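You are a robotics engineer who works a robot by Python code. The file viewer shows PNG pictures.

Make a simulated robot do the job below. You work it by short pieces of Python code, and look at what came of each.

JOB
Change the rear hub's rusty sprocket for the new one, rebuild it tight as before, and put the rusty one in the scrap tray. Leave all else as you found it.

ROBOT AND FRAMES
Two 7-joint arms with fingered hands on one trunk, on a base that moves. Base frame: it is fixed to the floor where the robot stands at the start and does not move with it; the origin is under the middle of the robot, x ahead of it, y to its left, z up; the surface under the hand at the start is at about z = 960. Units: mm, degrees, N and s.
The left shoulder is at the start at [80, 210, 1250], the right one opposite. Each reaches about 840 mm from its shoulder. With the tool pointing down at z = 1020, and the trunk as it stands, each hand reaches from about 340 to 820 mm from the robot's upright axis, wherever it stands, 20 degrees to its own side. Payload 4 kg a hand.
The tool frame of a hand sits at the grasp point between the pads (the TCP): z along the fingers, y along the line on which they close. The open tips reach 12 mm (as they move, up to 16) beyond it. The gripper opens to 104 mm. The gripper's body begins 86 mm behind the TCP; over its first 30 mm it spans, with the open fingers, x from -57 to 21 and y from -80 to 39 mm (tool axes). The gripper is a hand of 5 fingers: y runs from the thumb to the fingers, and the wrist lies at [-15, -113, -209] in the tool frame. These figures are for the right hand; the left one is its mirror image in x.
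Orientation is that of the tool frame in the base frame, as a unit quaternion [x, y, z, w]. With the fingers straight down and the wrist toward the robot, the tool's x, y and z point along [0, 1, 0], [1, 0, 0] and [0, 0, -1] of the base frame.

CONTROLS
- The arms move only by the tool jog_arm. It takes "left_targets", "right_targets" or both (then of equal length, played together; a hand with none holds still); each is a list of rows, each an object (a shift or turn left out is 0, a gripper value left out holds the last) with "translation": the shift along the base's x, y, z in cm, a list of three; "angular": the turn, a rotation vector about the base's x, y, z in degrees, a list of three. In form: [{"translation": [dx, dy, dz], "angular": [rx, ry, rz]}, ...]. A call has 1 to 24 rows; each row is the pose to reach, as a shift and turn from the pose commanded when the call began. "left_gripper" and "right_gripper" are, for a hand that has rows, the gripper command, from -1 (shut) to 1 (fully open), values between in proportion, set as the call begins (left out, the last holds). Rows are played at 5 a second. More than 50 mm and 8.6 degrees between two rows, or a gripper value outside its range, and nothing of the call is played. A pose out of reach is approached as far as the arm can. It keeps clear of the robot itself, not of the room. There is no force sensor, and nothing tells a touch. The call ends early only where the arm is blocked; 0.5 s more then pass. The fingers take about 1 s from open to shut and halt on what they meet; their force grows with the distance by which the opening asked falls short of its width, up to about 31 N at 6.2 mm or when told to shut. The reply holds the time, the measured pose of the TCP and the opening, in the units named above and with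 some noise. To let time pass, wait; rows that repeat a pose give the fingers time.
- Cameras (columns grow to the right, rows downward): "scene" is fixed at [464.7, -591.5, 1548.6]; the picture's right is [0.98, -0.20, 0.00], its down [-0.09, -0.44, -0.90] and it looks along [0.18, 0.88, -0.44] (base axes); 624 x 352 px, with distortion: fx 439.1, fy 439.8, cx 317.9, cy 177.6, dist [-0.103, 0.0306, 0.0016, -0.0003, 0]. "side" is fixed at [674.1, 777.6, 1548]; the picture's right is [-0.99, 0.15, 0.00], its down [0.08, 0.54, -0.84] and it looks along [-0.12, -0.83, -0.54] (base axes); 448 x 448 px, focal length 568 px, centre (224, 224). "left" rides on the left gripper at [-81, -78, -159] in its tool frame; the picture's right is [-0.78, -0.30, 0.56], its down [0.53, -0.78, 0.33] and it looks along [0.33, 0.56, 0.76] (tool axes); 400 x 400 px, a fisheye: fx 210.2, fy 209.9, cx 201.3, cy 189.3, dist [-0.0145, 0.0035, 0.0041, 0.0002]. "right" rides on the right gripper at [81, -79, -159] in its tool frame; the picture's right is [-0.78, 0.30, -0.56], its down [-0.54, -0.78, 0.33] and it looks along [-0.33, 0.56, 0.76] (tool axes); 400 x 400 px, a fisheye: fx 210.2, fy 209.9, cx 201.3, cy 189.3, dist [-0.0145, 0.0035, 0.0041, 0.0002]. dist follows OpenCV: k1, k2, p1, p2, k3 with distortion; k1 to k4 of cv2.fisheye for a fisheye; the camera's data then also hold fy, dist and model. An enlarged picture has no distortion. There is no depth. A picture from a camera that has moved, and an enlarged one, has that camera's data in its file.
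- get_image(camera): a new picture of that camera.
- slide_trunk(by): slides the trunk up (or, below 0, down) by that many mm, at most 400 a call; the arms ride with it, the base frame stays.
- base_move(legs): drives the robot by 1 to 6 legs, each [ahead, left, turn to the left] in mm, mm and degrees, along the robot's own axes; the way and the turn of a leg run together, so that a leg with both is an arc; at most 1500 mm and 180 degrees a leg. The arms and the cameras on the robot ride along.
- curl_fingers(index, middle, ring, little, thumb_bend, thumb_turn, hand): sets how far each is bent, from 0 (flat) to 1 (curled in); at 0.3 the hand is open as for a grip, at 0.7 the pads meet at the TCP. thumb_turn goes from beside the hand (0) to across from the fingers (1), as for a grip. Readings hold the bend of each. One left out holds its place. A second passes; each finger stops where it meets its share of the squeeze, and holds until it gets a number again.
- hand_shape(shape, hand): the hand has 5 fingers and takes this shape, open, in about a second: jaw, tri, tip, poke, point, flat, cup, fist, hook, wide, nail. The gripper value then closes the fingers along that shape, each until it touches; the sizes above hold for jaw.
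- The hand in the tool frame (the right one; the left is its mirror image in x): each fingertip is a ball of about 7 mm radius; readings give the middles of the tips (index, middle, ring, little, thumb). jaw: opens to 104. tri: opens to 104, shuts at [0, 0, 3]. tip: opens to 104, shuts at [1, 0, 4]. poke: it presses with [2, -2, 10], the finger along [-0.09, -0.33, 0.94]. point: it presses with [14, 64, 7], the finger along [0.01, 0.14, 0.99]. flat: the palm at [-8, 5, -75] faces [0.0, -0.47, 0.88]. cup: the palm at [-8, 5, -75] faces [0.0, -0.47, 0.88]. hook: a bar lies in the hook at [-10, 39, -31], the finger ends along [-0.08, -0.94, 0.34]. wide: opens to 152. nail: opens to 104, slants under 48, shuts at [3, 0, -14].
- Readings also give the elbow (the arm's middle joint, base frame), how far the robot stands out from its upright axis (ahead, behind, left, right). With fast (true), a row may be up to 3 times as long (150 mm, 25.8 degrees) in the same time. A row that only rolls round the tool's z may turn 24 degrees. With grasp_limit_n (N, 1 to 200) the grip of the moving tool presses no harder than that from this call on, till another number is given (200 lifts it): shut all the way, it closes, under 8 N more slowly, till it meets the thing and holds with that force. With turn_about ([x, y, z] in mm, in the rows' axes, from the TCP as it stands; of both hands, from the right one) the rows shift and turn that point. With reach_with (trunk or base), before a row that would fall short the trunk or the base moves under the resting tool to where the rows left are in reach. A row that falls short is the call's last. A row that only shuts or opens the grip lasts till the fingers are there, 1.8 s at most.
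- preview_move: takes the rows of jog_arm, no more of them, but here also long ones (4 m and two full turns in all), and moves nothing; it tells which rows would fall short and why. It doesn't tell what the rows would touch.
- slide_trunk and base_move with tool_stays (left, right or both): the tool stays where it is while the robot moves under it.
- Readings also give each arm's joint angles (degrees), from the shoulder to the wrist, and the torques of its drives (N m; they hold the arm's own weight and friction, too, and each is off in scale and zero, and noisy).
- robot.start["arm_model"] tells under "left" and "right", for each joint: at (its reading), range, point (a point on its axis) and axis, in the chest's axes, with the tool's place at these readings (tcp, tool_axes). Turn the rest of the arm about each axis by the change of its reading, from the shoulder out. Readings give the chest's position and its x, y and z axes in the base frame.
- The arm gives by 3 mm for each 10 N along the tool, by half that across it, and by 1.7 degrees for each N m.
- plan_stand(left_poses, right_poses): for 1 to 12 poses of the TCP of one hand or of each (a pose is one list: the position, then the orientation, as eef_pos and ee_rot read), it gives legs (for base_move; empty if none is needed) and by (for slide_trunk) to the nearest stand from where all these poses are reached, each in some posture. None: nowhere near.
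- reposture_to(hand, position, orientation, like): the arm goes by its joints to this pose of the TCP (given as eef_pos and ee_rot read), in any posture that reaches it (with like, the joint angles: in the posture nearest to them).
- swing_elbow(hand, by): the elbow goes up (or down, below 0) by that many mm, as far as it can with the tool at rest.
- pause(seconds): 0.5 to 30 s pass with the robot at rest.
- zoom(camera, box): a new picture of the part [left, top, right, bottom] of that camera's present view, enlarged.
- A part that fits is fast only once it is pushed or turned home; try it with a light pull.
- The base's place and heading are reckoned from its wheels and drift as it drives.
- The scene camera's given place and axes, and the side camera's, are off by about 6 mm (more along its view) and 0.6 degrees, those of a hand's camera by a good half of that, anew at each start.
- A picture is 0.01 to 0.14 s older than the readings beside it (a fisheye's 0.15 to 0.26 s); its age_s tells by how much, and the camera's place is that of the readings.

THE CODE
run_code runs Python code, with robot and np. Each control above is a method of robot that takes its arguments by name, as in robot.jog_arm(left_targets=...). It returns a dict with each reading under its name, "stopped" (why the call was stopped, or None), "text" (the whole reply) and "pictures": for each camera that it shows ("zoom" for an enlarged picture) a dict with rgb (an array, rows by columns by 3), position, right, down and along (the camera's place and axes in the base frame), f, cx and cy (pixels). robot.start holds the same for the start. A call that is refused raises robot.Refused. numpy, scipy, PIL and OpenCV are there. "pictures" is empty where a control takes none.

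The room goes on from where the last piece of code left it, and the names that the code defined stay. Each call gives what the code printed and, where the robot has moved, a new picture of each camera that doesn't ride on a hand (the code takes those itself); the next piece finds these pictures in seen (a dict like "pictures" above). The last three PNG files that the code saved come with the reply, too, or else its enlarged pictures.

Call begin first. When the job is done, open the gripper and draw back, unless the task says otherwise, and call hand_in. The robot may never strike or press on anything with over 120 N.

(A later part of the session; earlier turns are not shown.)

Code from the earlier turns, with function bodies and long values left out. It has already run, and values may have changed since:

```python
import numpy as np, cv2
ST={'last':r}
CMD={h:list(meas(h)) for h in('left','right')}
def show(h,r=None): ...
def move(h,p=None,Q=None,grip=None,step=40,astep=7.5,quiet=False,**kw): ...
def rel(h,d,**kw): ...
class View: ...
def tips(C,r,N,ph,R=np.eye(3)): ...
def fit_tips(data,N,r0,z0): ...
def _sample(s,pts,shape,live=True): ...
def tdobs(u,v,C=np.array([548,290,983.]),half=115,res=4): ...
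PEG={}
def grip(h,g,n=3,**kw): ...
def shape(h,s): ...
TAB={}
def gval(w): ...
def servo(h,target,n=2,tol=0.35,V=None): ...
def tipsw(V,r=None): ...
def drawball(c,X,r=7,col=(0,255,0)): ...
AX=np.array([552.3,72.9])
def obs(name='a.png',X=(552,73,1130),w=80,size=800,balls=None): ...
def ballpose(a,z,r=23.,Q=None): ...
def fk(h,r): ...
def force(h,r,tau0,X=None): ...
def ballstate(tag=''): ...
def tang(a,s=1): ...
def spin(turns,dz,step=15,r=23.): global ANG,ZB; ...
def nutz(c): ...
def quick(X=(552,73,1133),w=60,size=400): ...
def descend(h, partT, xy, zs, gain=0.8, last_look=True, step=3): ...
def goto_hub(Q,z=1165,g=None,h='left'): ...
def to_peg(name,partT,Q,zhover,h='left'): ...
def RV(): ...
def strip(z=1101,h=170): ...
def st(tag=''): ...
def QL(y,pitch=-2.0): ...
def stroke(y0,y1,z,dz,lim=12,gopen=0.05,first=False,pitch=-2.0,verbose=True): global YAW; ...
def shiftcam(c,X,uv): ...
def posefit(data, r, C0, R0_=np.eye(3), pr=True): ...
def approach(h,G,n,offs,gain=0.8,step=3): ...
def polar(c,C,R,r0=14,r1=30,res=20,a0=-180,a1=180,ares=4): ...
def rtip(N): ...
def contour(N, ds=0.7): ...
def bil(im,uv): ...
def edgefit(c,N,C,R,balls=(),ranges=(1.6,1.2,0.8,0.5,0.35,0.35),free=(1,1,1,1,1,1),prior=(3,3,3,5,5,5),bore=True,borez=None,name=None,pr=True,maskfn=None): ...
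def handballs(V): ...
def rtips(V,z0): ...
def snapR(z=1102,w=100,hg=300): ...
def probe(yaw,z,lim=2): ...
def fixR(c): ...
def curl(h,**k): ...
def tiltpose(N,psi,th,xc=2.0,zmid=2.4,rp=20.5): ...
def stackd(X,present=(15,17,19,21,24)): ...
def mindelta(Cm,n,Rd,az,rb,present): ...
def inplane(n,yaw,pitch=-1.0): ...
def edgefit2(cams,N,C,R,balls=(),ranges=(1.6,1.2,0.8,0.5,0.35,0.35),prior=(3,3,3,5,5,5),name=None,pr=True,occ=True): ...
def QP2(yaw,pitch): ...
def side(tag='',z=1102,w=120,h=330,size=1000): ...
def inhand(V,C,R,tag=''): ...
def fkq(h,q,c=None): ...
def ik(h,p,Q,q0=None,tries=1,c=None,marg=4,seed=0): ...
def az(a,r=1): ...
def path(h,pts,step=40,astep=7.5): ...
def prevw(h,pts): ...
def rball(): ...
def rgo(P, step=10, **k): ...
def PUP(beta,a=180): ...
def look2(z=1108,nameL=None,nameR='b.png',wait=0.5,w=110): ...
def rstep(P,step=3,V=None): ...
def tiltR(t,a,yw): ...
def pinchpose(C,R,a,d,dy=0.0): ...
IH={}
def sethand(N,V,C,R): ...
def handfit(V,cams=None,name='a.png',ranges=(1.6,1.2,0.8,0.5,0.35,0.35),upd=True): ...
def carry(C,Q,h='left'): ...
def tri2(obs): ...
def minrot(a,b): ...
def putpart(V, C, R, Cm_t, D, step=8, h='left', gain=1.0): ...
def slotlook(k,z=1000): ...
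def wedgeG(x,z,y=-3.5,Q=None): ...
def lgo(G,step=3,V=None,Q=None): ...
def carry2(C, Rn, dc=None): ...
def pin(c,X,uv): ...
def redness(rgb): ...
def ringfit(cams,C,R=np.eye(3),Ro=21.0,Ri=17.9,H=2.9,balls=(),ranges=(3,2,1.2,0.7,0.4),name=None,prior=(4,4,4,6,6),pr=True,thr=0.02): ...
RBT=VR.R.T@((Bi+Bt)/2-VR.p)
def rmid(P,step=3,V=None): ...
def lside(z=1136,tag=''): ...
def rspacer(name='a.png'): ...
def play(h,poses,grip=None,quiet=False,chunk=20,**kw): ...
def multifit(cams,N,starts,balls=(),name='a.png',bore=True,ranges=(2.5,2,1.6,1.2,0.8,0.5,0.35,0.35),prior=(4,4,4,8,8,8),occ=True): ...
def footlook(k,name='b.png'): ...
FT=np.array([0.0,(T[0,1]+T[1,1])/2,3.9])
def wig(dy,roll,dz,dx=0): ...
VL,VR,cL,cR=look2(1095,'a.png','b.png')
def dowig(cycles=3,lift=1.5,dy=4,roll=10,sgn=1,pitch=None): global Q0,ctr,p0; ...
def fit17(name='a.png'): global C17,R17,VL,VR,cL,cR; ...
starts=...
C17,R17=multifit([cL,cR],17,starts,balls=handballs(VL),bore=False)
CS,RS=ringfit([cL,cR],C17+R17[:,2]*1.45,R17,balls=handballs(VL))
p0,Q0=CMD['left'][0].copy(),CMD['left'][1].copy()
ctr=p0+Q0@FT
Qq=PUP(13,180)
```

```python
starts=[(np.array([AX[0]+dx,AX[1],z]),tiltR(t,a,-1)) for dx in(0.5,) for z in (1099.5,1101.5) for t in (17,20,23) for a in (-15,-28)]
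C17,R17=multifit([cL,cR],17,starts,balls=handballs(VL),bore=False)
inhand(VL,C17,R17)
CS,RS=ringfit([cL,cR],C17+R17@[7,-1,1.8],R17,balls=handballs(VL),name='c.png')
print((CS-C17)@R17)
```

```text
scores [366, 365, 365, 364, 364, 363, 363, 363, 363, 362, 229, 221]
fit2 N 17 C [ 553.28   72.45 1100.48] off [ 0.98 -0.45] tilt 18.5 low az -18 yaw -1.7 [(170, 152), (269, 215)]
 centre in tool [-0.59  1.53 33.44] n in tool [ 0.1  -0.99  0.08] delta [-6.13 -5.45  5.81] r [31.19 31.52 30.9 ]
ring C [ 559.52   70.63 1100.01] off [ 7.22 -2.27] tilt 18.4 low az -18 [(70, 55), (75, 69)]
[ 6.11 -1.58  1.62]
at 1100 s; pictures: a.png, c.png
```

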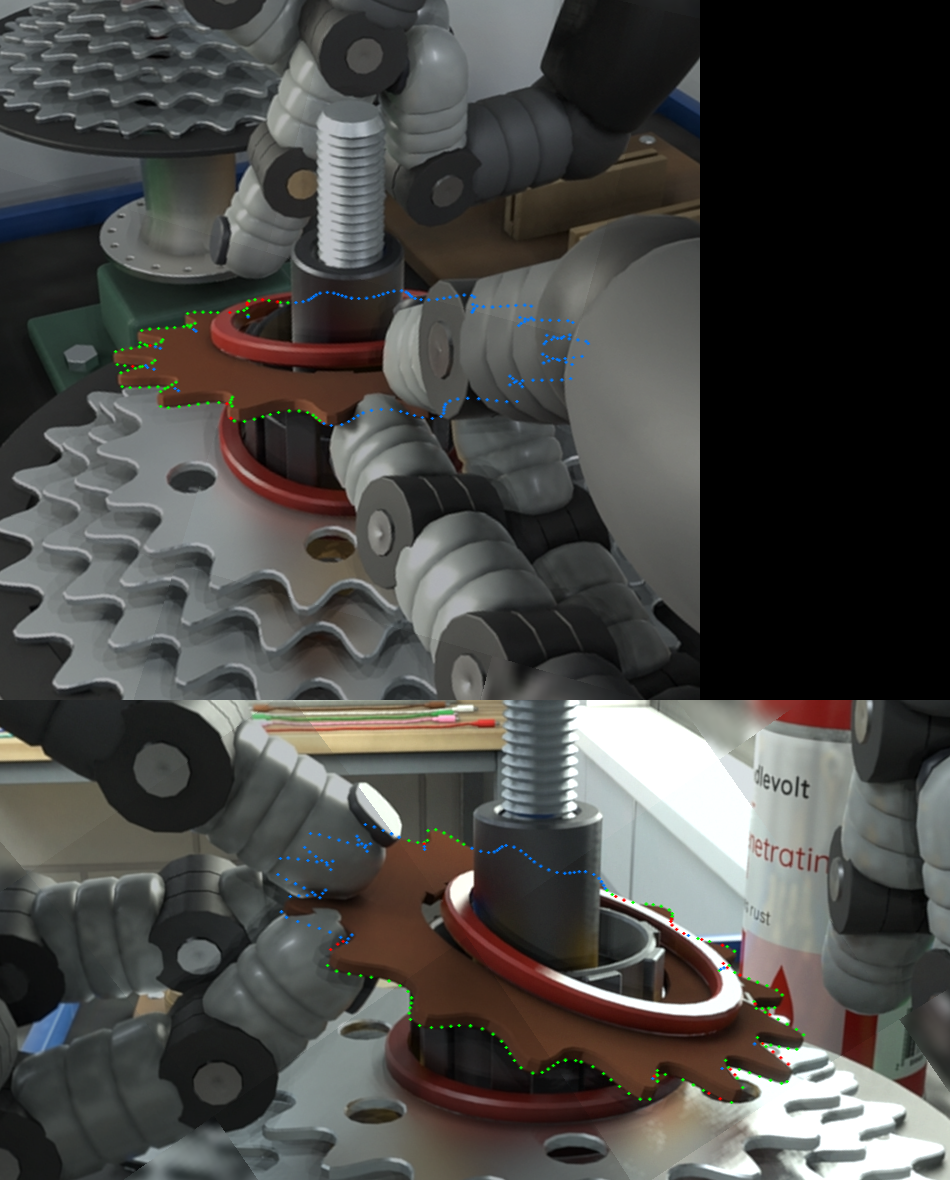

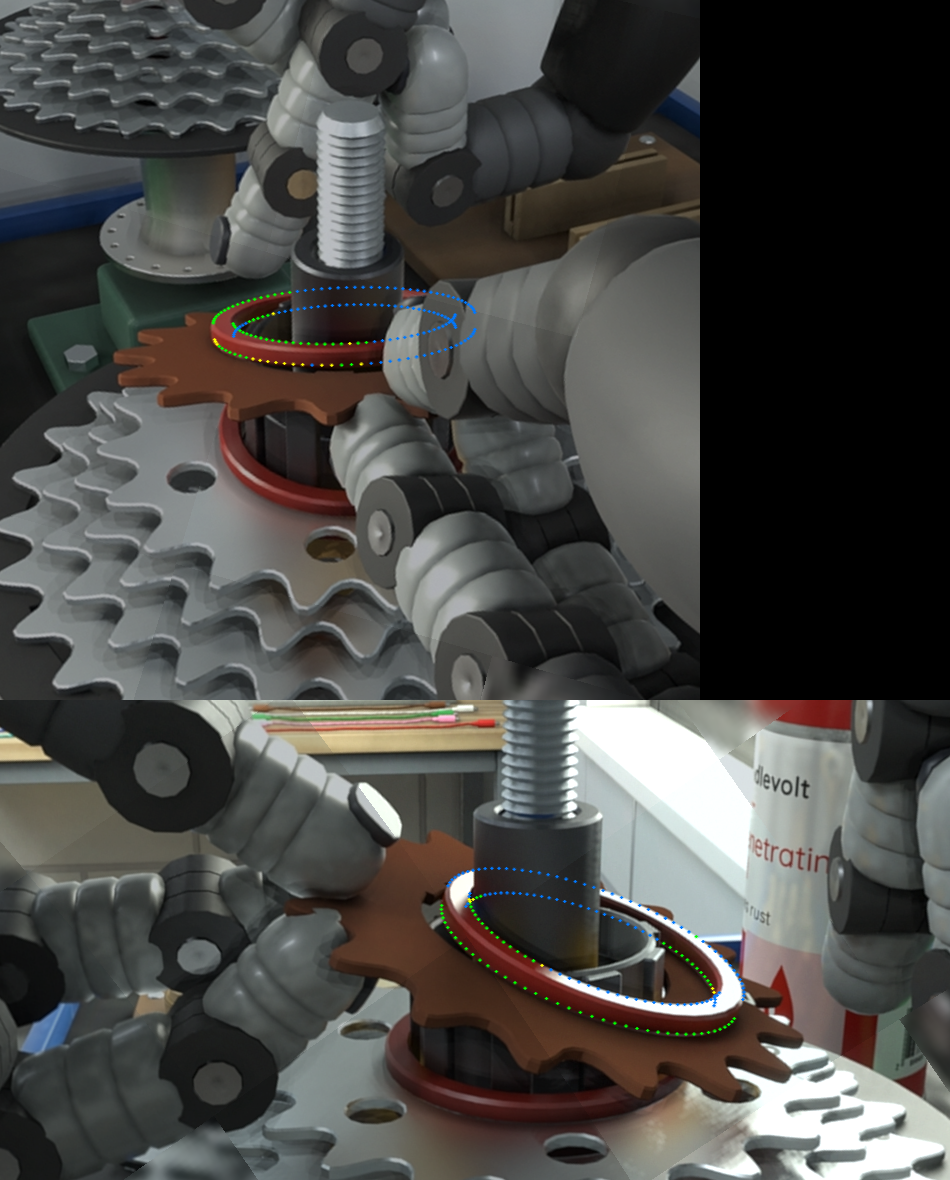

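```python
sethand(17,VL,C17,R17)
n=R17[:,2]
D=minrot(n,tiltR(8,-10,0)[:,2])
putpart(VL,C17,R17,[AX[0]+1.3,AX[1]-0.2,1106],D,step=1.5)
VL,VR,cL,cR=look2(1106,None,'b.png')
C17,R17=handfit(VL,[cL,cR],ranges=(2.5,2,1.6,1.2,0.8,0.5,0.35,0.35))
```

```text
fit2 N 17 C [ 554.9    72.38 1108.43] off [ 2.6  -0.52] tilt 6.5 low az -13 yaw -2.3 [(224, 197), (381, 327)]
 centre in tool [-0.19  0.56 33.64] n in tool [ 0.1  -0.99  0.05] delta [-6.2  -5.88  5.78] r [31.59 30.38 30.85]
 spin in hand [ 0.1 -1.8 -1. ]
at 1102 s; pictures: scene, side, b.png, a.png
```

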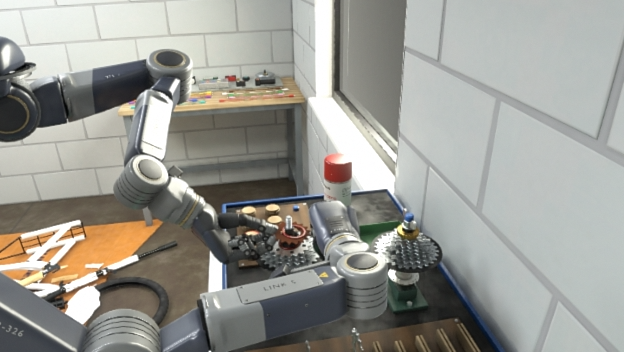

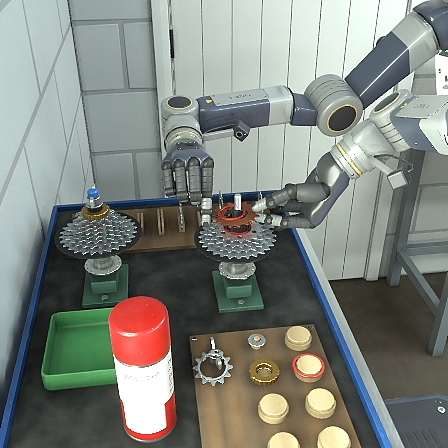

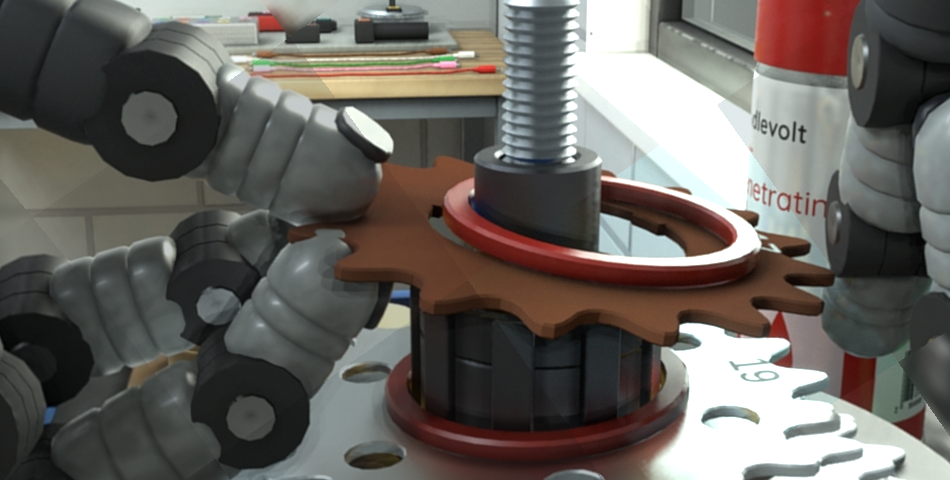

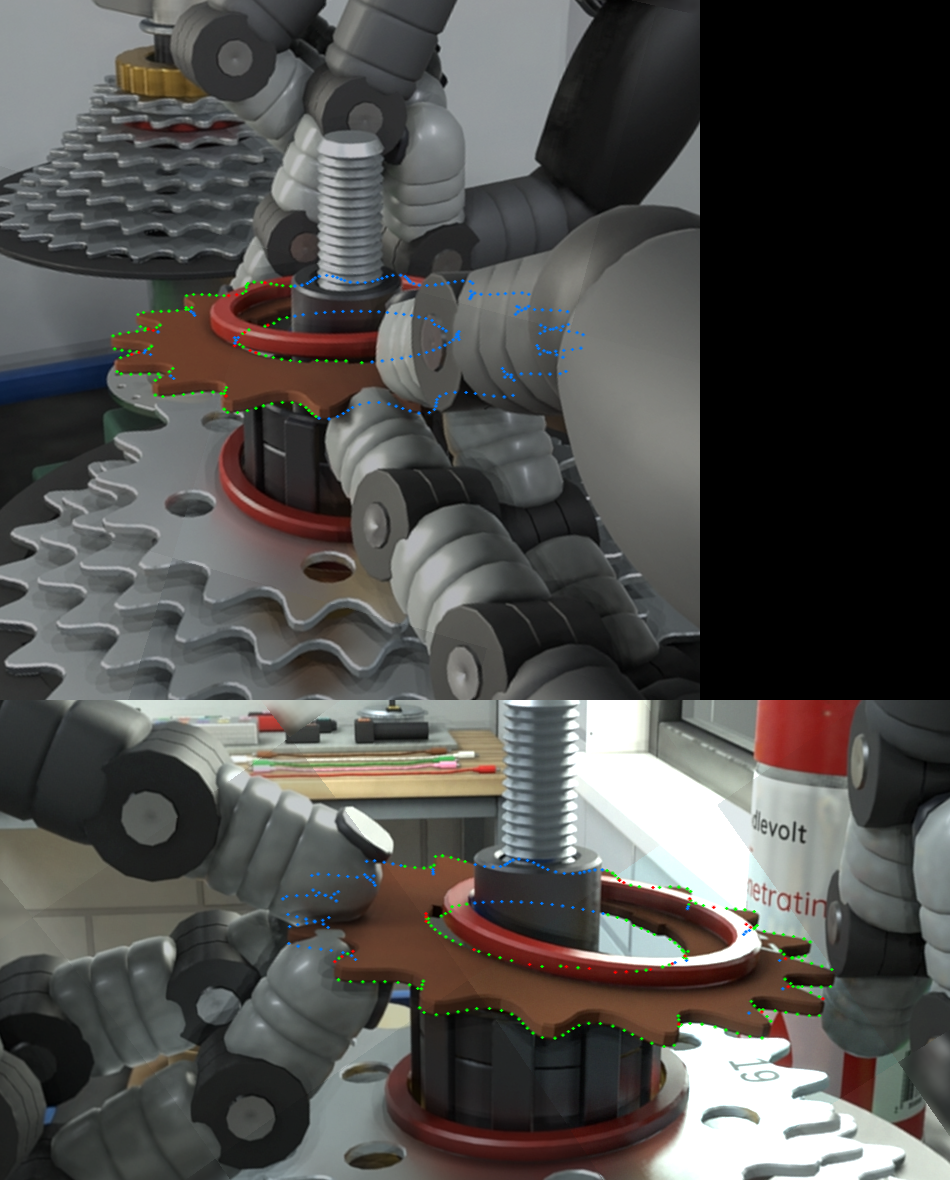

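```python
rel('right',[10,0,12],step=8,quiet=True)
D=minrot(R17[:,2],[0,0,1.])
putpart(VL,C17,R17,[AX[0]-2.5,AX[1]+0.5,1113],D,step=2)
rel('left',[-1.5,0,17],step=3,quiet=True)
VL=View('left').loc(False); VR=View('right',wait=0).loc(False); C=VL.p+VL.R@IH['C']
cL=VL.up(C,110,700); cR=VR.up(C,130,950,hgt=480)
C17,R17=handfit(VL,[cL,cR])
CS,RS=ringfit([cL,cR],C17+R17@[6.5,-1.5,1.5],R17,balls=handballs(VL),name='c.png')
print((CS-C17)@R17)
```

```text
fit2 N 17 C [ 549.62   74.4  1131.22] off [-2.68  1.5 ] tilt 1.1 low az 174 yaw -1.4 [(252, 202), (416, 363)]
 centre in tool [-0.73 -0.04 34.04] n in tool [ 0.1  -0.99  0.03] delta [-4.54 -5.96  6.02] r [30.89 31.   30.86]
 spin in hand [-0.1 -1.   0.9]
ring C [ 555.     72.69 1132.95] off [ 2.7  -0.21] tilt 1.0 low az 175 [(83, 65), (120, 107)]
[ 5.45 -1.57  1.63]
at 1106 s; pictures: scene, side, a.png, c.png
```

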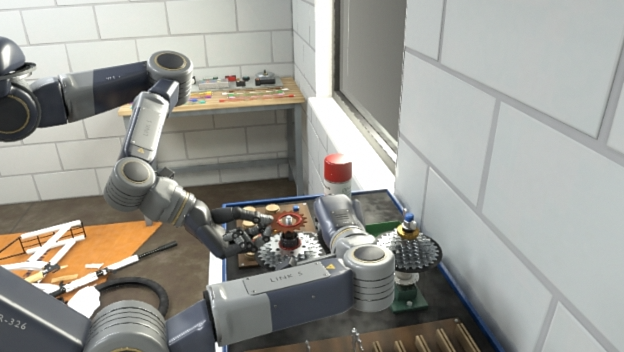

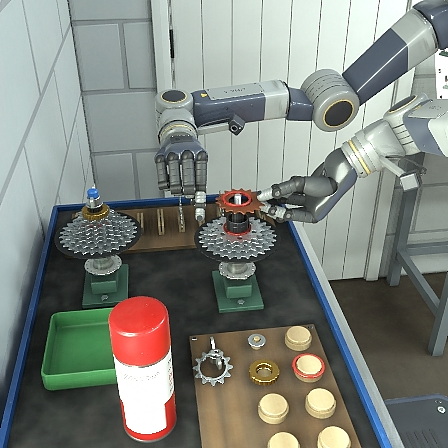

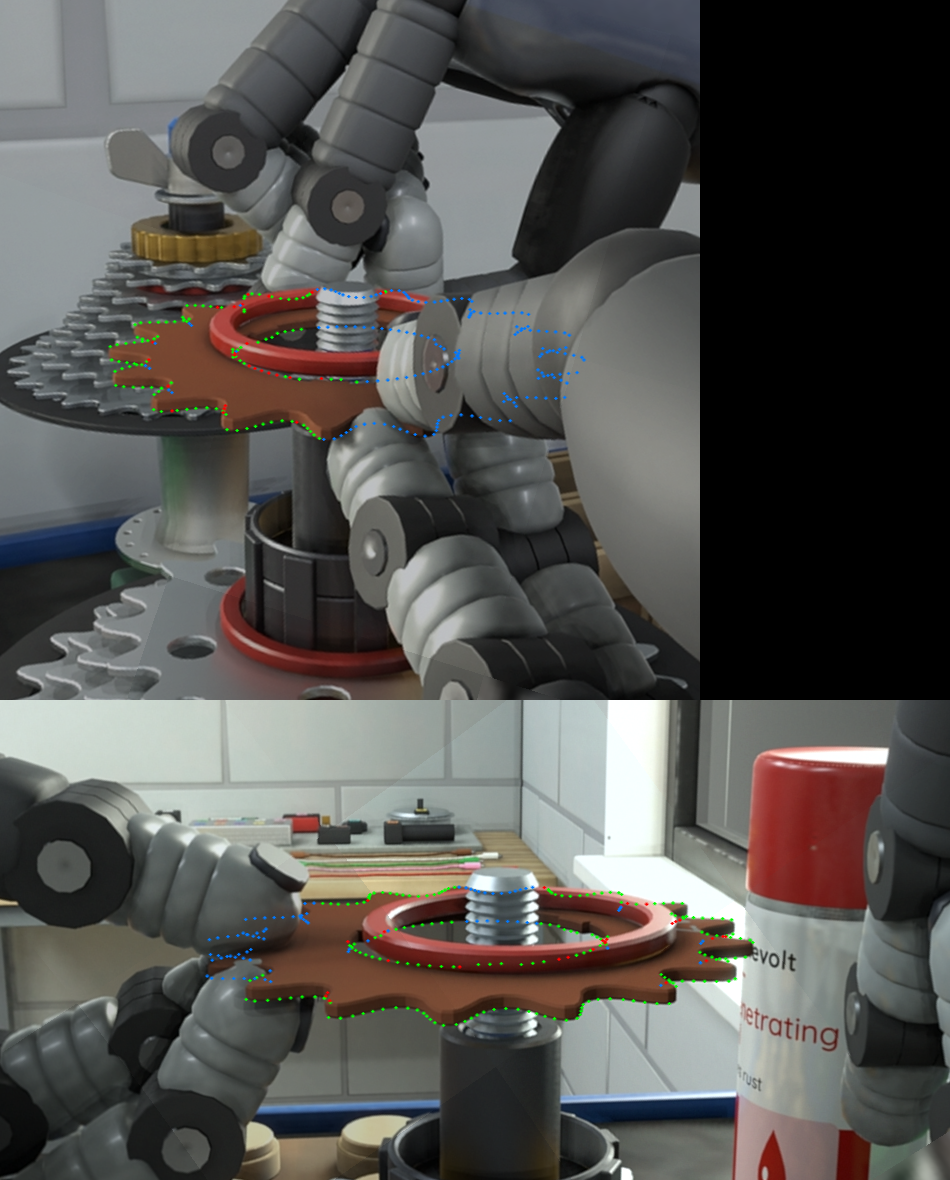

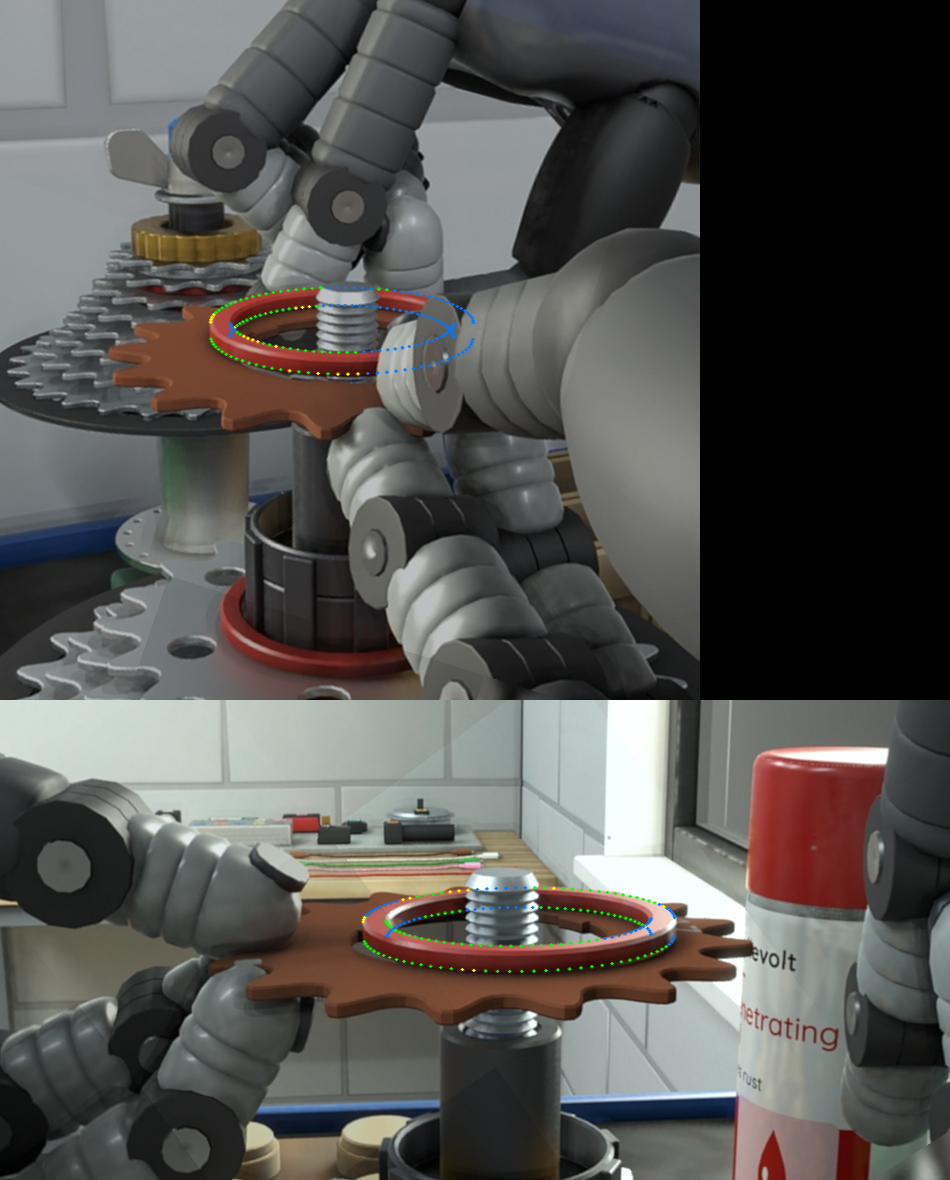

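```python
QNL=QP2(90,0)
p=CMD['right'][0]
move('right',[p[0]+5,p[1],1200],step=20,quiet=True)
move('right',[CS[0]+25,CS[1],1190],QNL,step=20,quiet=True)
shape('right','nail')
print(TAB.keys() if isinstance(TAB,dict) else type(TAB))
```

```text
dict_keys(['tip', 'tri', 'nail'])
at 1110 s; pictures: scene, side
```

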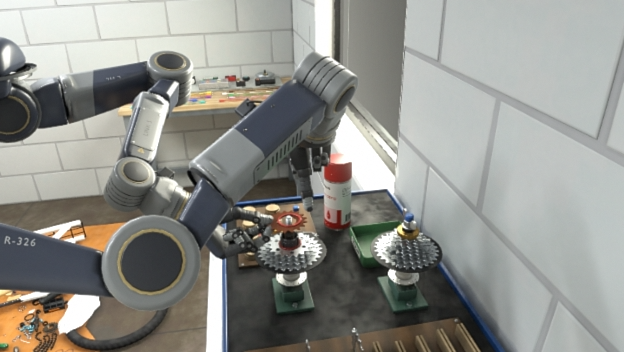

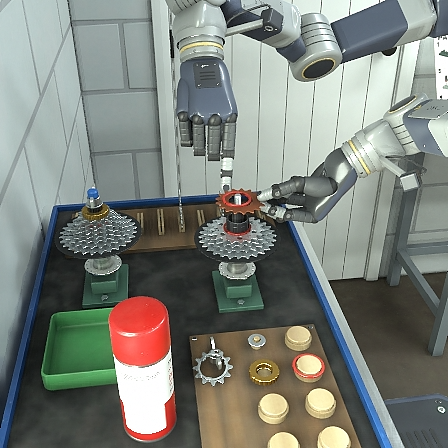

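```python
print(grip('right',gval(47),n=4))
T=np.array(ST['last']['right_fingertips']); print((T[0]+T[4])/2, RBT)
top=C17[2]
rmid([CS[0],CS[1],top+8.1+22],step=8)
rmid([CS[0],CS[1],top+8.1+8],step=4)
VL=View('left').loc(False); VR=View('right',wait=0).loc(False); C=VL.p+VL.R@IH['C']
cL=VL.up(C+[0,0,6],110,700); cR=VR.up(CS,100,700)
print(VR.p+VR.R@RBT, tipsw(VR)[[0,4]], len(VR.obs), len(VL.obs))
CS,RS=ringfit([cL,cR],CS,RS,balls=handballs(VL)+handballs(VR)[:1]+handballs(VR)[2:3],name='c.png')
```

```text
(48.5, array([[  0.7,  30.4, -12.8],
       [ -9. ,  -4.3, -47.1],
       [-24.6,  -7.3, -55.2],
       [-36.5,  -7.8, -62. ],
       [  0.6, -31. , -13.5]]))
[  0.65  -0.3  -13.15] [  1.64  -0.42 -15.43]
 mid e [-21.8   -0.33 -45.23] 6
 mid e [ -0.25   0.29 -14.3 ] 3
[ 555.33   72.98 1147.51] [[ 556.39  103.79 1144.77]
 [ 556.25   42.4  1145.68]] 2 4
ring C [ 554.02   72.68 1132.95] off [ 1.72 -0.22] tilt 1.6 low az 135 [(74, 64), (150, 137)]
at 1118 s; pictures: scene, side, c.png
```

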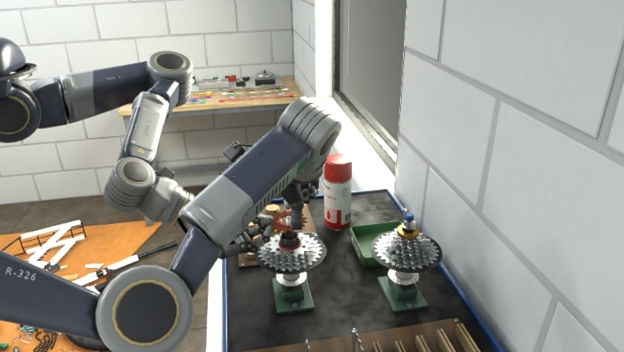

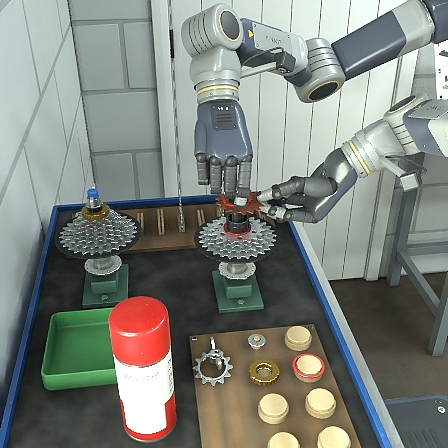

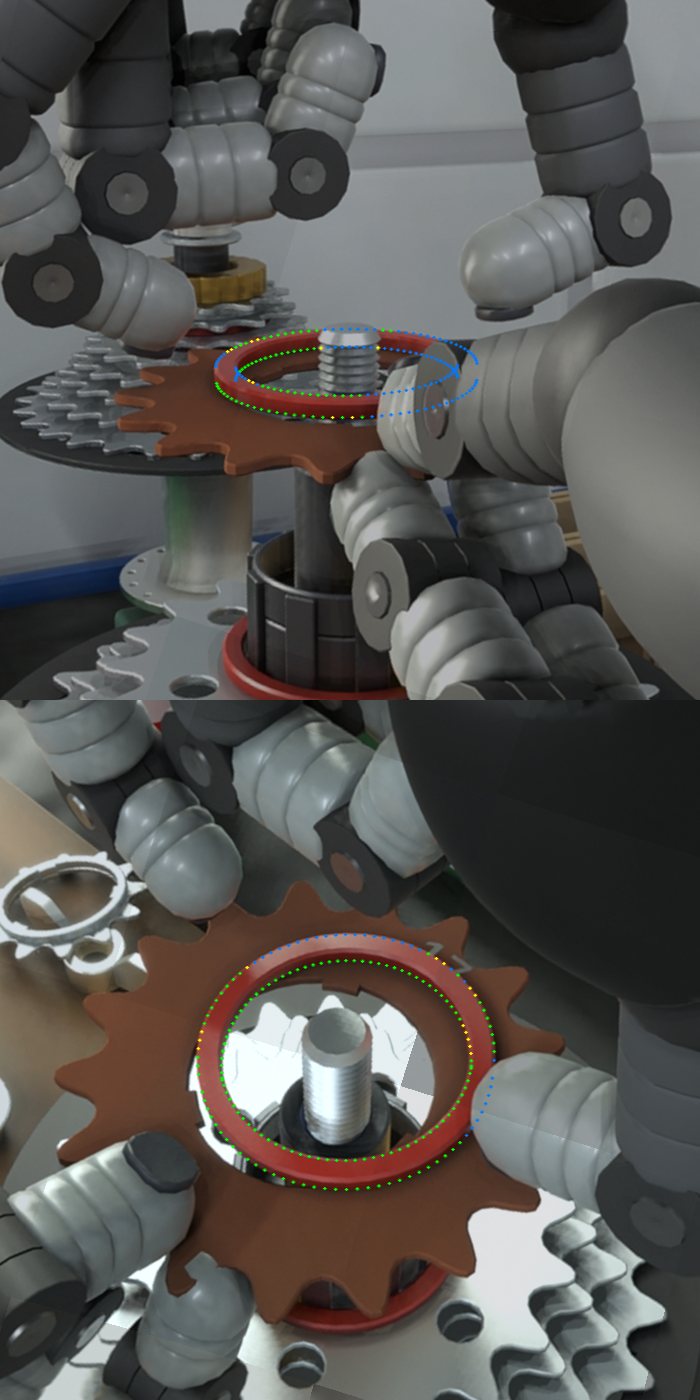

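```python
print(grip('right',gval(43.5),n=5))
T=np.array(ST['last']['right_fingertips']); print((T[0]+T[4])/2, RBT)
for row in TAB['nail']: print(row)
```

```text
(43.3, array([[  0.9,  29.1, -14.2],
       [ -9. ,  -4.3, -47.1],
       [-24.6,  -7.3, -55.2],
       [-35.7,  -8.1, -61.8],
       [  0.4, -30.5, -15.4]]))
[  0.65  -0.7  -14.8 ] [  1.64  -0.42 -15.43]
(1, 96.3, array([[ -0.6,  56.1,   3.4],
       [  9.7,  -4.4, -46.1],
       [ 25.2,  -7.6, -54.6],
       [ 36.6,  -8.4, -62.3],
       [  0. , -60.4,   1.5]]))
(0.7, 89.3, array([[ -0.3,  51. ,   3.6],
       [  9.7,  -4.4, -46.1],
       [ 25.8,  -7.1, -55.7],
       [ 36.6,  -8.4, -62.3],
       [  0.1, -51.5,   3.5]]))
(0.4, 75.9, array([[  0.4,  43.7,   3.6],
       [  9.7,  -4.4, -46.1],
       [ 25. ,  -7. , -56.8],
       [ 37.3,  -7.9, -61.6],
       [ -0.1, -44. ,   2.8]]))
(0.1, 57.2, array([[  0.2,  36.6,  -7.5],
       [  9.7,  -4.4, -46.1],
       [ 25.4,  -6.9, -54.4],
       [ 37.9,  -8.1, -60.7],
       [ -0.4, -35.7,  -7.5]]))
(-0.1, 47.4, array([[ -0.7,  30.3, -13.7],
       [  9.7,  -4.4, -46.1],
       [ 24.6,  -7. , -56.2],
       [ 36.5,  -8.4, -61.2],
       [ -1.2, -31.4, -14.3]]))
(-0.3, 36.1, array([[ -2.2,  24.6, -13.8],
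       [  9.7,  -4.4, -46.1],
       [ 24.6,  -7. , -56.2],
       [ 36.5,  -8.4, -61.2],
       [ -1.1, -26.1, -14.8]]))
(-0.5, 26.3, array([[ -1.9,  19.7, -14.4],
       [  9.7,  -4.4, -46.1],
       [ 25.1,  -6.9, -54.6],
       [ 36.6,  -8. , -61.9],
       [ -2.4, -21.1, -15.2]]))
(-0.7, 14.5, array([[ -2.7,  15.4, -13.2],
       [  9.7,  -4.4, -46.1],
       [ 25.1,  -6.9, -54.6],
       [ 35.8,  -7.8, -61.6],
       [ -2.6, -15. , -15. ]]))
(-1, 0.0, array([[ -3.8,   3.8, -13. ],
       [  8.6,  -4.5, -52.5],
       [ 25.6,  -6.4, -60.3],
       [ 36.3,  -7.5, -66.8],
       [ -2.2,  -7.1, -15.4]]))
at 1119 s; pictures: scene, side
```

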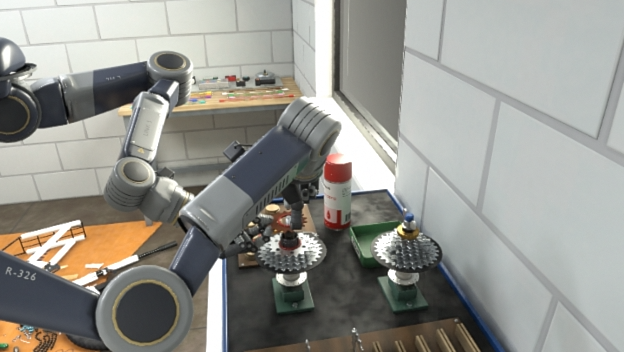

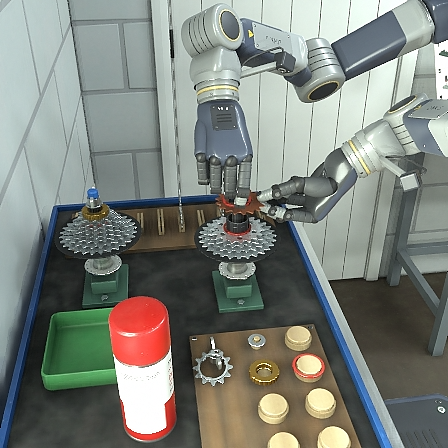

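```python
def spacerlook(name='c.png'):
    global VL,VR,cL,cR,CS,RS,C17,R17
    VL=View('left').loc(False); VR=View('right',wait=0).loc(False); C=VL.p+VL.R@IH['C']
    cL=VL.up(C+[0,0,6],100,700); cR=VR.up(CS,100,700)
    B=handballs(VL)+handballs(VR)[:1]+handballs(VR)[2:3]
    CS,RS=ringfit([cL,cR],CS,RS,balls=B,name=name)
    CS2,RS2=ringfit([cR],CS,RS,balls=B,prior=(3,3,0.2,2,2))
    M=VR.p+VR.R@RBT; print('mid',M,'n',len(VR.obs),'spacer(R cam)-mid',CS2-M,'plate top',C, 'tips',tipsw(VR)[[0,4]]); return CS2-M
e=spacerlook(None)
rel('right',[e[0],e[1],e[2]-1.6+8.1+2],step=3,quiet=True)
e=spacerlook()
```

```text
ring C [ 554.03   72.71 1132.92] off [ 1.73 -0.19] tilt 1.7 low az 136 [(72, 69), (144, 132)]
ring C [ 554.02   72.7  1132.93] off [ 1.72 -0.2 ] tilt 1.2 low az 129 [(141, 129)]
mid [ 555.34   73.01 1147.53] n 2 spacer(R cam)-mid [ -1.32  -0.31 -14.6 ] plate top [ 548.78   74.35 1131.47] tips [[ 556.19  102.53 1146.2 ]
 [ 556.46   42.93 1147.6 ]]
ring C [ 553.8    72.65 1132.97] off [ 1.5  -0.25] tilt 1.5 low az 165 [(72, 66), (152, 138)]
ring C [ 553.78   72.64 1132.98] off [ 1.48 -0.26] tilt 1.0 low az 170 [(154, 141)]
mid [ 553.58   73.15 1141.4 ] n 2 spacer(R cam)-mid [ 0.21 -0.5  -8.43] plate top [ 548.8    74.33 1131.47] tips [[ 554.43  102.66 1140.08]
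 [ 554.7    43.07 1141.46]]
at 1121 s; pictures: scene, side, c.png
```

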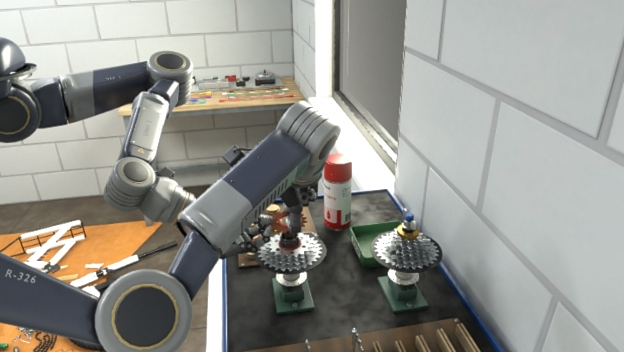

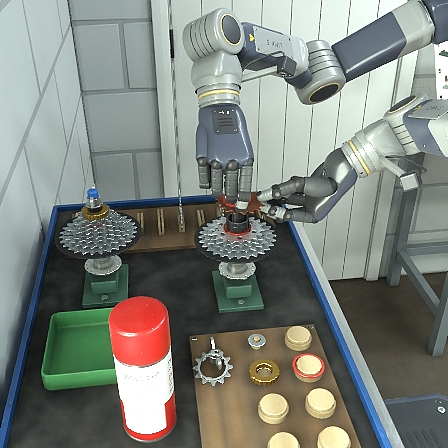

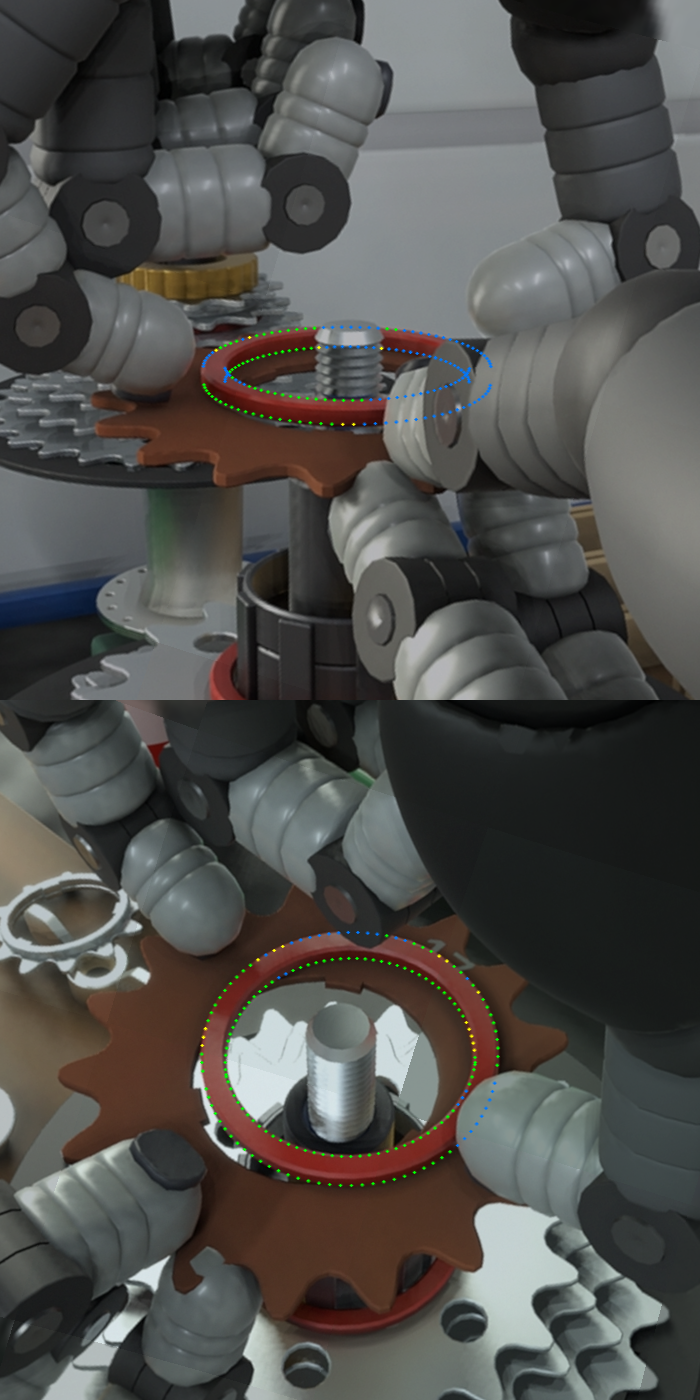

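```python
rel('right',[0.2,-0.4,-1.9],step=2,quiet=True)
e=spacerlook(None)
print(grip('right',-1,n=6,grasp_limit_n=5))
e=spacerlook('a.png')
rel('right',[0,0,4],step=2,quiet=True)
CS=CS+[0,0,3]
e=spacerlook('c.png')
```

```text
ring C [ 553.88   72.68 1132.69] off [ 1.58 -0.22] tilt 1.1 low az 149 [(69, 62), (153, 145)]
ring C [ 553.88   72.68 1132.71] off [ 1.58 -0.22] tilt 0.7 low az 148 [(153, 145)]
mid [ 553.66   72.05 1139.94] n 2 spacer(R cam)-mid [ 0.22  0.63 -7.23] plate top [ 548.76   74.3  1131.44] tips [[ 554.5   101.57 1138.6 ]
 [ 554.79   41.97 1140.01]]
(34.7, array([[  1.8,  24.4, -12.5],
       [ -8.7,  -3.7, -55.3],
       [-24.8,  -7.3, -62.7],
       [-35.6,  -8.8, -68.3],
       [  2. , -27.2, -14. ]]))
ring C [ 554.15   72.09 1132.03] off [ 1.85 -0.81] tilt 1.2 low az 93 [(49, 48), (131, 122)]
ring C [ 554.15   72.09 1132.03] off [ 1.85 -0.81] tilt 1.1 low az 84 [(130, 121)]
mid [ 553.71   72.04 1140.07] n 2 spacer(R cam)-mid [ 0.44  0.05 -8.03] plate top [ 548.73   74.33 1131.38] tips [[ 553.64   96.85 1137.05]
 [ 553.25   45.26 1138.72]]
ring C [ 554.05   72.7  1135.52] off [ 1.75 -0.2 ] tilt 1.8 low az 110 [(61, 56), (130, 120)]
ring C [ 554.06   72.7  1135.52] off [ 1.76 -0.2 ] tilt 1.7 low az 111 [(129, 118)]
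mid [ 553.69   72.64 1143.51] n 2 spacer(R cam)-mid [ 0.37  0.05 -7.99] plate top [ 548.8    74.38 1131.52] tips [[ 553.61   97.46 1140.49]
 [ 553.23   45.87 1142.16]]
at 1126 s; pictures: scene, side, a.png, c.png
```

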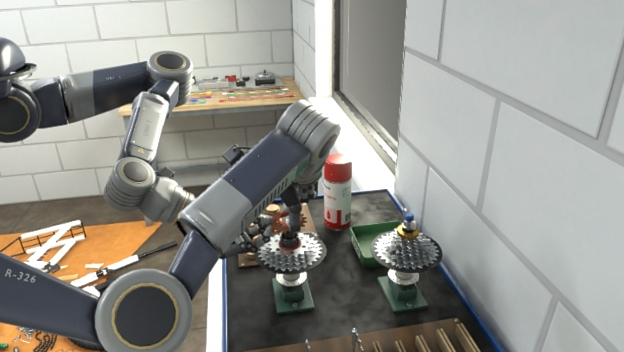

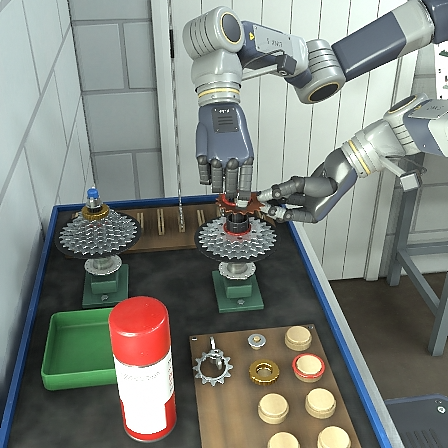

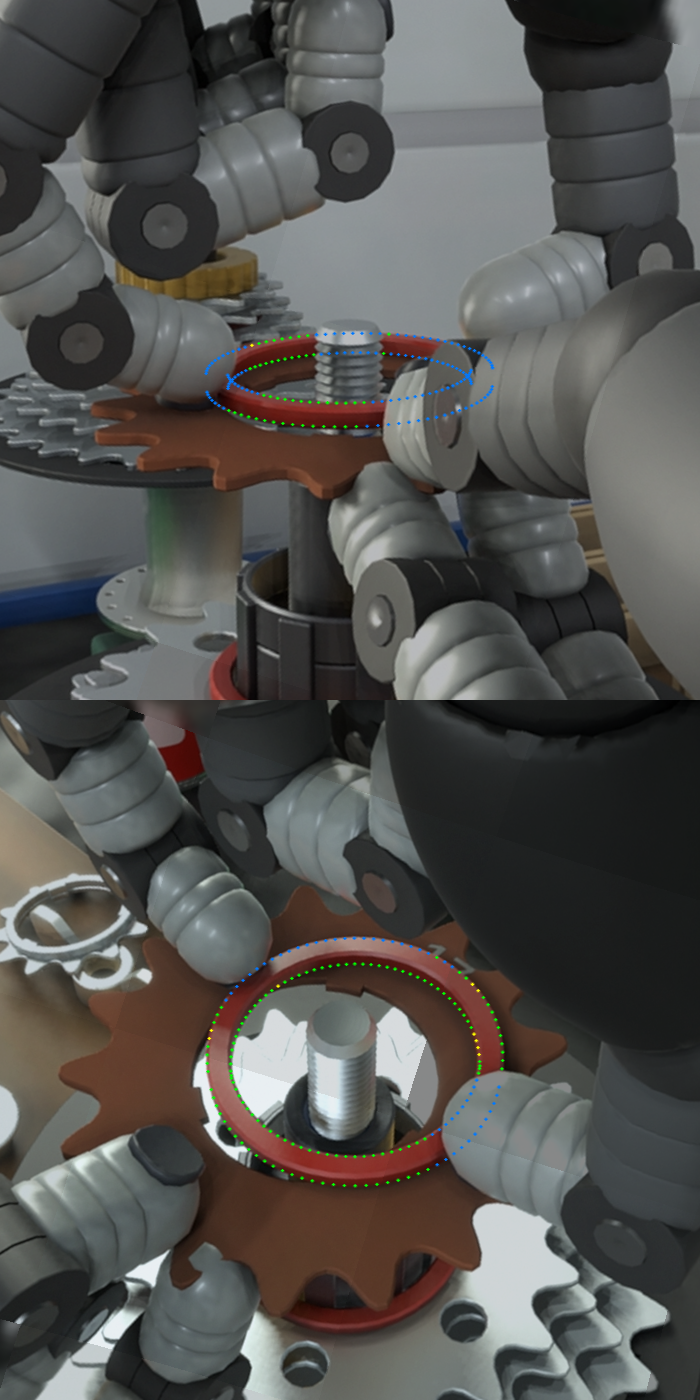

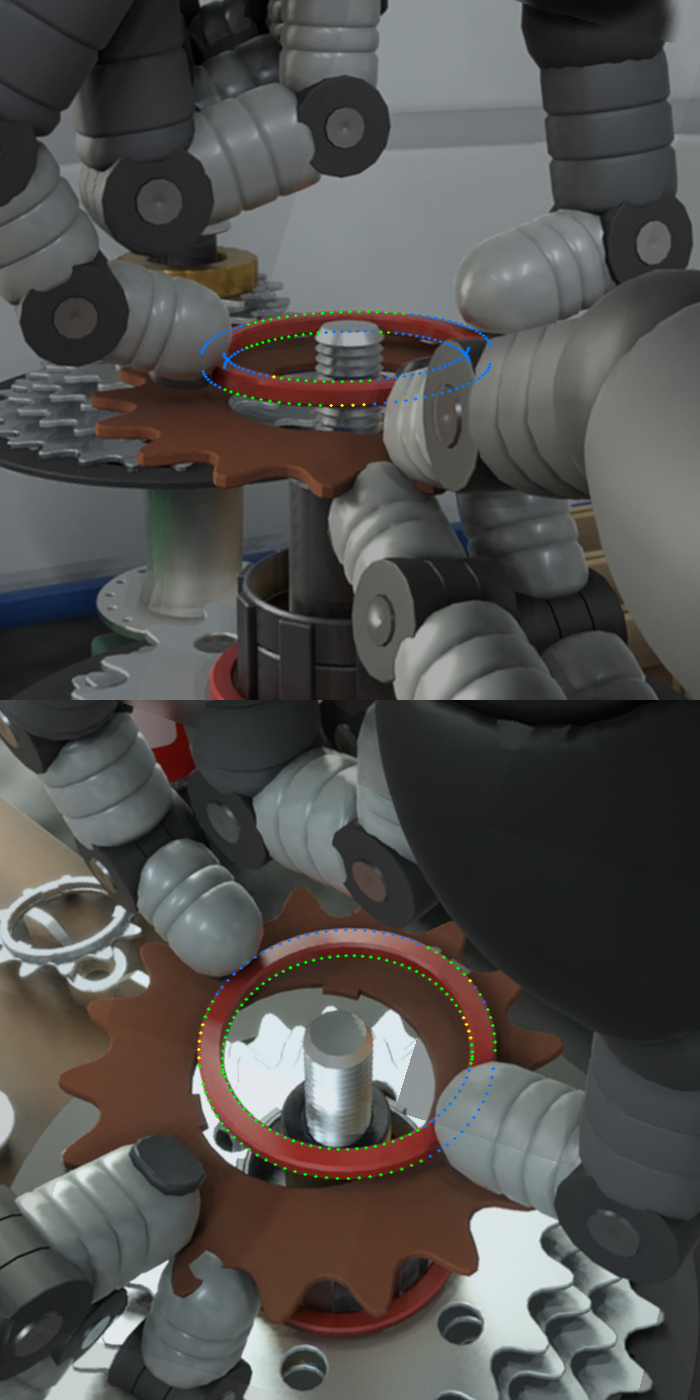

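```python
VR=View('right').loc(False); SPT=VR.R.T@(CS-VR.p); print(SPT)
rel('right',[0,0,25],step=6,quiet=True)
rel('right',[45,0,30],step=15,quiet=True)
rel('left',[0,0,28],step=7,quiet=True)
Ql=CMD['left'][1]
play('left',path('left',[([490,100,1175],Ql),([470,200,1210],Ql),([470,480,1230],Ql)],step=30),quiet=True)
show('left')
print(PEG)
prevw('right',[([540,160,1190],QP2(60,0)),([487,207,1100],QP2(45,0)),([487,207,975],QP2(45,0))])
VR,C,R=rspacer()
```

```text
[ 1.22 -0.33 -7.51]
SHORT/BLOCKED left [ 469.   424.2 1225.8] [ 470.  480. 1230.] t_joint torques: [0.02, 16.79, 2.68, 4.19, 0.61, -0.58, -0.04]
right_elbow: [377.6, -187.4, 1285.3]
left joints allow a turn about the tool's z of: [150.0, -230.0]
trunk travel left (down, up): [-714.0, 126.0]
robot x, y, heading: [1.0, 0.3, 0.0]
stands out: [664.0, 270.0, 529.0, 280.0]
chest position: [4.3, 2.3, 1338.6]
chest axes: [[1.0, 0.0, -0.0023], [0.0, 1.0, -0.0012], [0.0023, 0.0012, 1.0]]
Traceback (most recent call last):
  File "code196", line 6, in <module>
    play('left',path('left',[([490,100,1175],Ql),([470,200,1210],Ql),([470,480,1230],Ql)],step=30),quiet=True)
    ~~~~^^^^^^^^^^^^^^^^^^^^^^^^^^^^^^^^^^^^^^^^^^^^^^^^^^^^^^^^^^^^^^^^^^^^^^^^^^^^^^^^^^^^^^^^^^^^^^^^^^^^^^
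  File "code165", line 7, in play
    print('SHORT/BLOCKED',h,p,CMD[h][0],ST['last']['text'][-400:]); sync(h); raise RuntimeError('move fell short')
                                                                             ^^^^^^^^^^^^^^^^^^^^^^^^^^^^^^^^^^^^^
RuntimeError: move fell short
at 1135 s; pictures: scene, side, 7011_zoom.png, 7013_zoom.png, 7015_zoom.png
```

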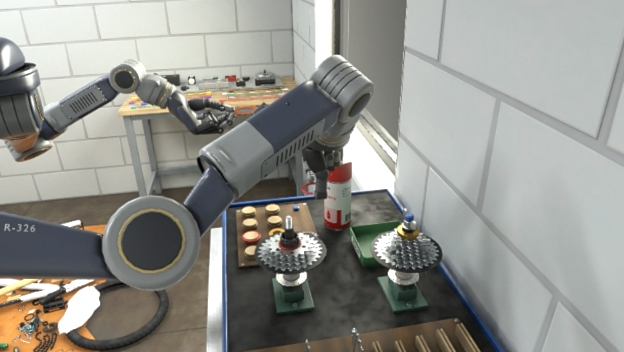

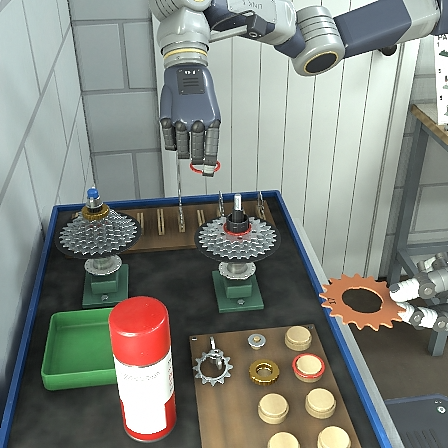

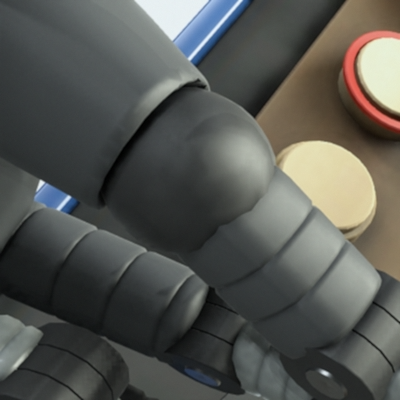

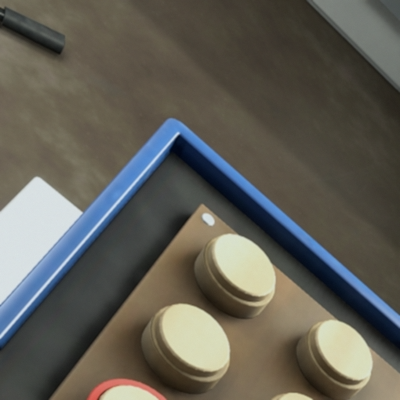

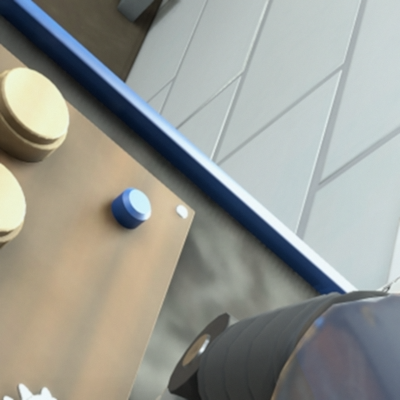

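```python
print(ST['last']['text'][:500]); show('left')
print(PEG)
prevw('right',[([540,160,1190],QP2(60,0)),([487,207,1100],QP2(45,0)),([487,207,975],QP2(45,0))])
VR,C,R=rspacer()
```

```text
t: 1134.7
left_eef_pos: [469.0, 424.2, 1225.8]
left_ee_rot: [0.511, -0.461, 0.538, -0.487]
left_width: 0.0
left_shape: tri
left_bend: [0.7, 0.7, 1.0, 1.0, 0.7, 1.0]
left_fingertips: [[-9.7, 4.3, 4.0], [7.7, 5.9, 4.2], [26.5, -4.5, -64.6], [36.9, -5.8, -70.9], [-1.3, -7.1, 3.4]]
left_joint angles: [107.0, 62.9, -74.5, 119.1, 71.7, -59.0, -173.1]
left_joint torques: [1.27, 8.18, 7.24, 3.96, -0.2, 0.9, 0.16]
left_elbow: [-12.1, 456.8, 1195.6]
left hand out of reach, approached as far as the arm can
left t 1134.7 pos [ 469.   424.2 1225.8] err [0. 0. 0.] roterr [0. 0. 0.] w 0.0 J [107.0, 62.9, -74.5, 119.1, 71.7, -59.0, -173.1] stop None
{'S1': array([606.54, 223.66, 973.5 ]), 'S2': array([608.61, 379.34, 973.5 ]), 'ring': array([547.12, 264.25, 973.3 ]), 'wash': array([546.22, 206.53, 983.1 ]), 'B1': array([487.25, 206.75, 983.  ]), 'B2': array([487.5, 265. , 983. ]), 'B3': array([488.5 , 323.25, 983.  ]), 'B4': array([489.75, 381.25, 983.  ]), 'B5': array([548.5, 323. , 983. ]), 'B6': array([549.  , 380.75, 983.  ])}
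right hand would fall short: row 2, 3 (row 2: joint 5, 7 at its end (1 is at the shoulder); short by 58.0 mm and 8.0 degrees; another posture of the arm reaches the last pose; with reach_with the robot looks for a place from which the rows are in reach)
right fingertips at the last pose, as now bent (base frame): [[501.0, 228.0, 990.0], [489.0, 200.0, 1034.0], [498.0, 187.0, 1041.0], [507.0, 178.0, 1046.0], [464.0, 191.0, 991.0]]
ring C [ 599.12   73.4  1191.02] off [46.82  0.5 ] tilt 1.8 low az 131 [(148, 127)]
1135.2 6 in hand [ 1.4  -0.31 -7.52] [ 0.02  0.02 -1.  ] w 34.6
at 1135 s; pictures: scene, side, a.png
```

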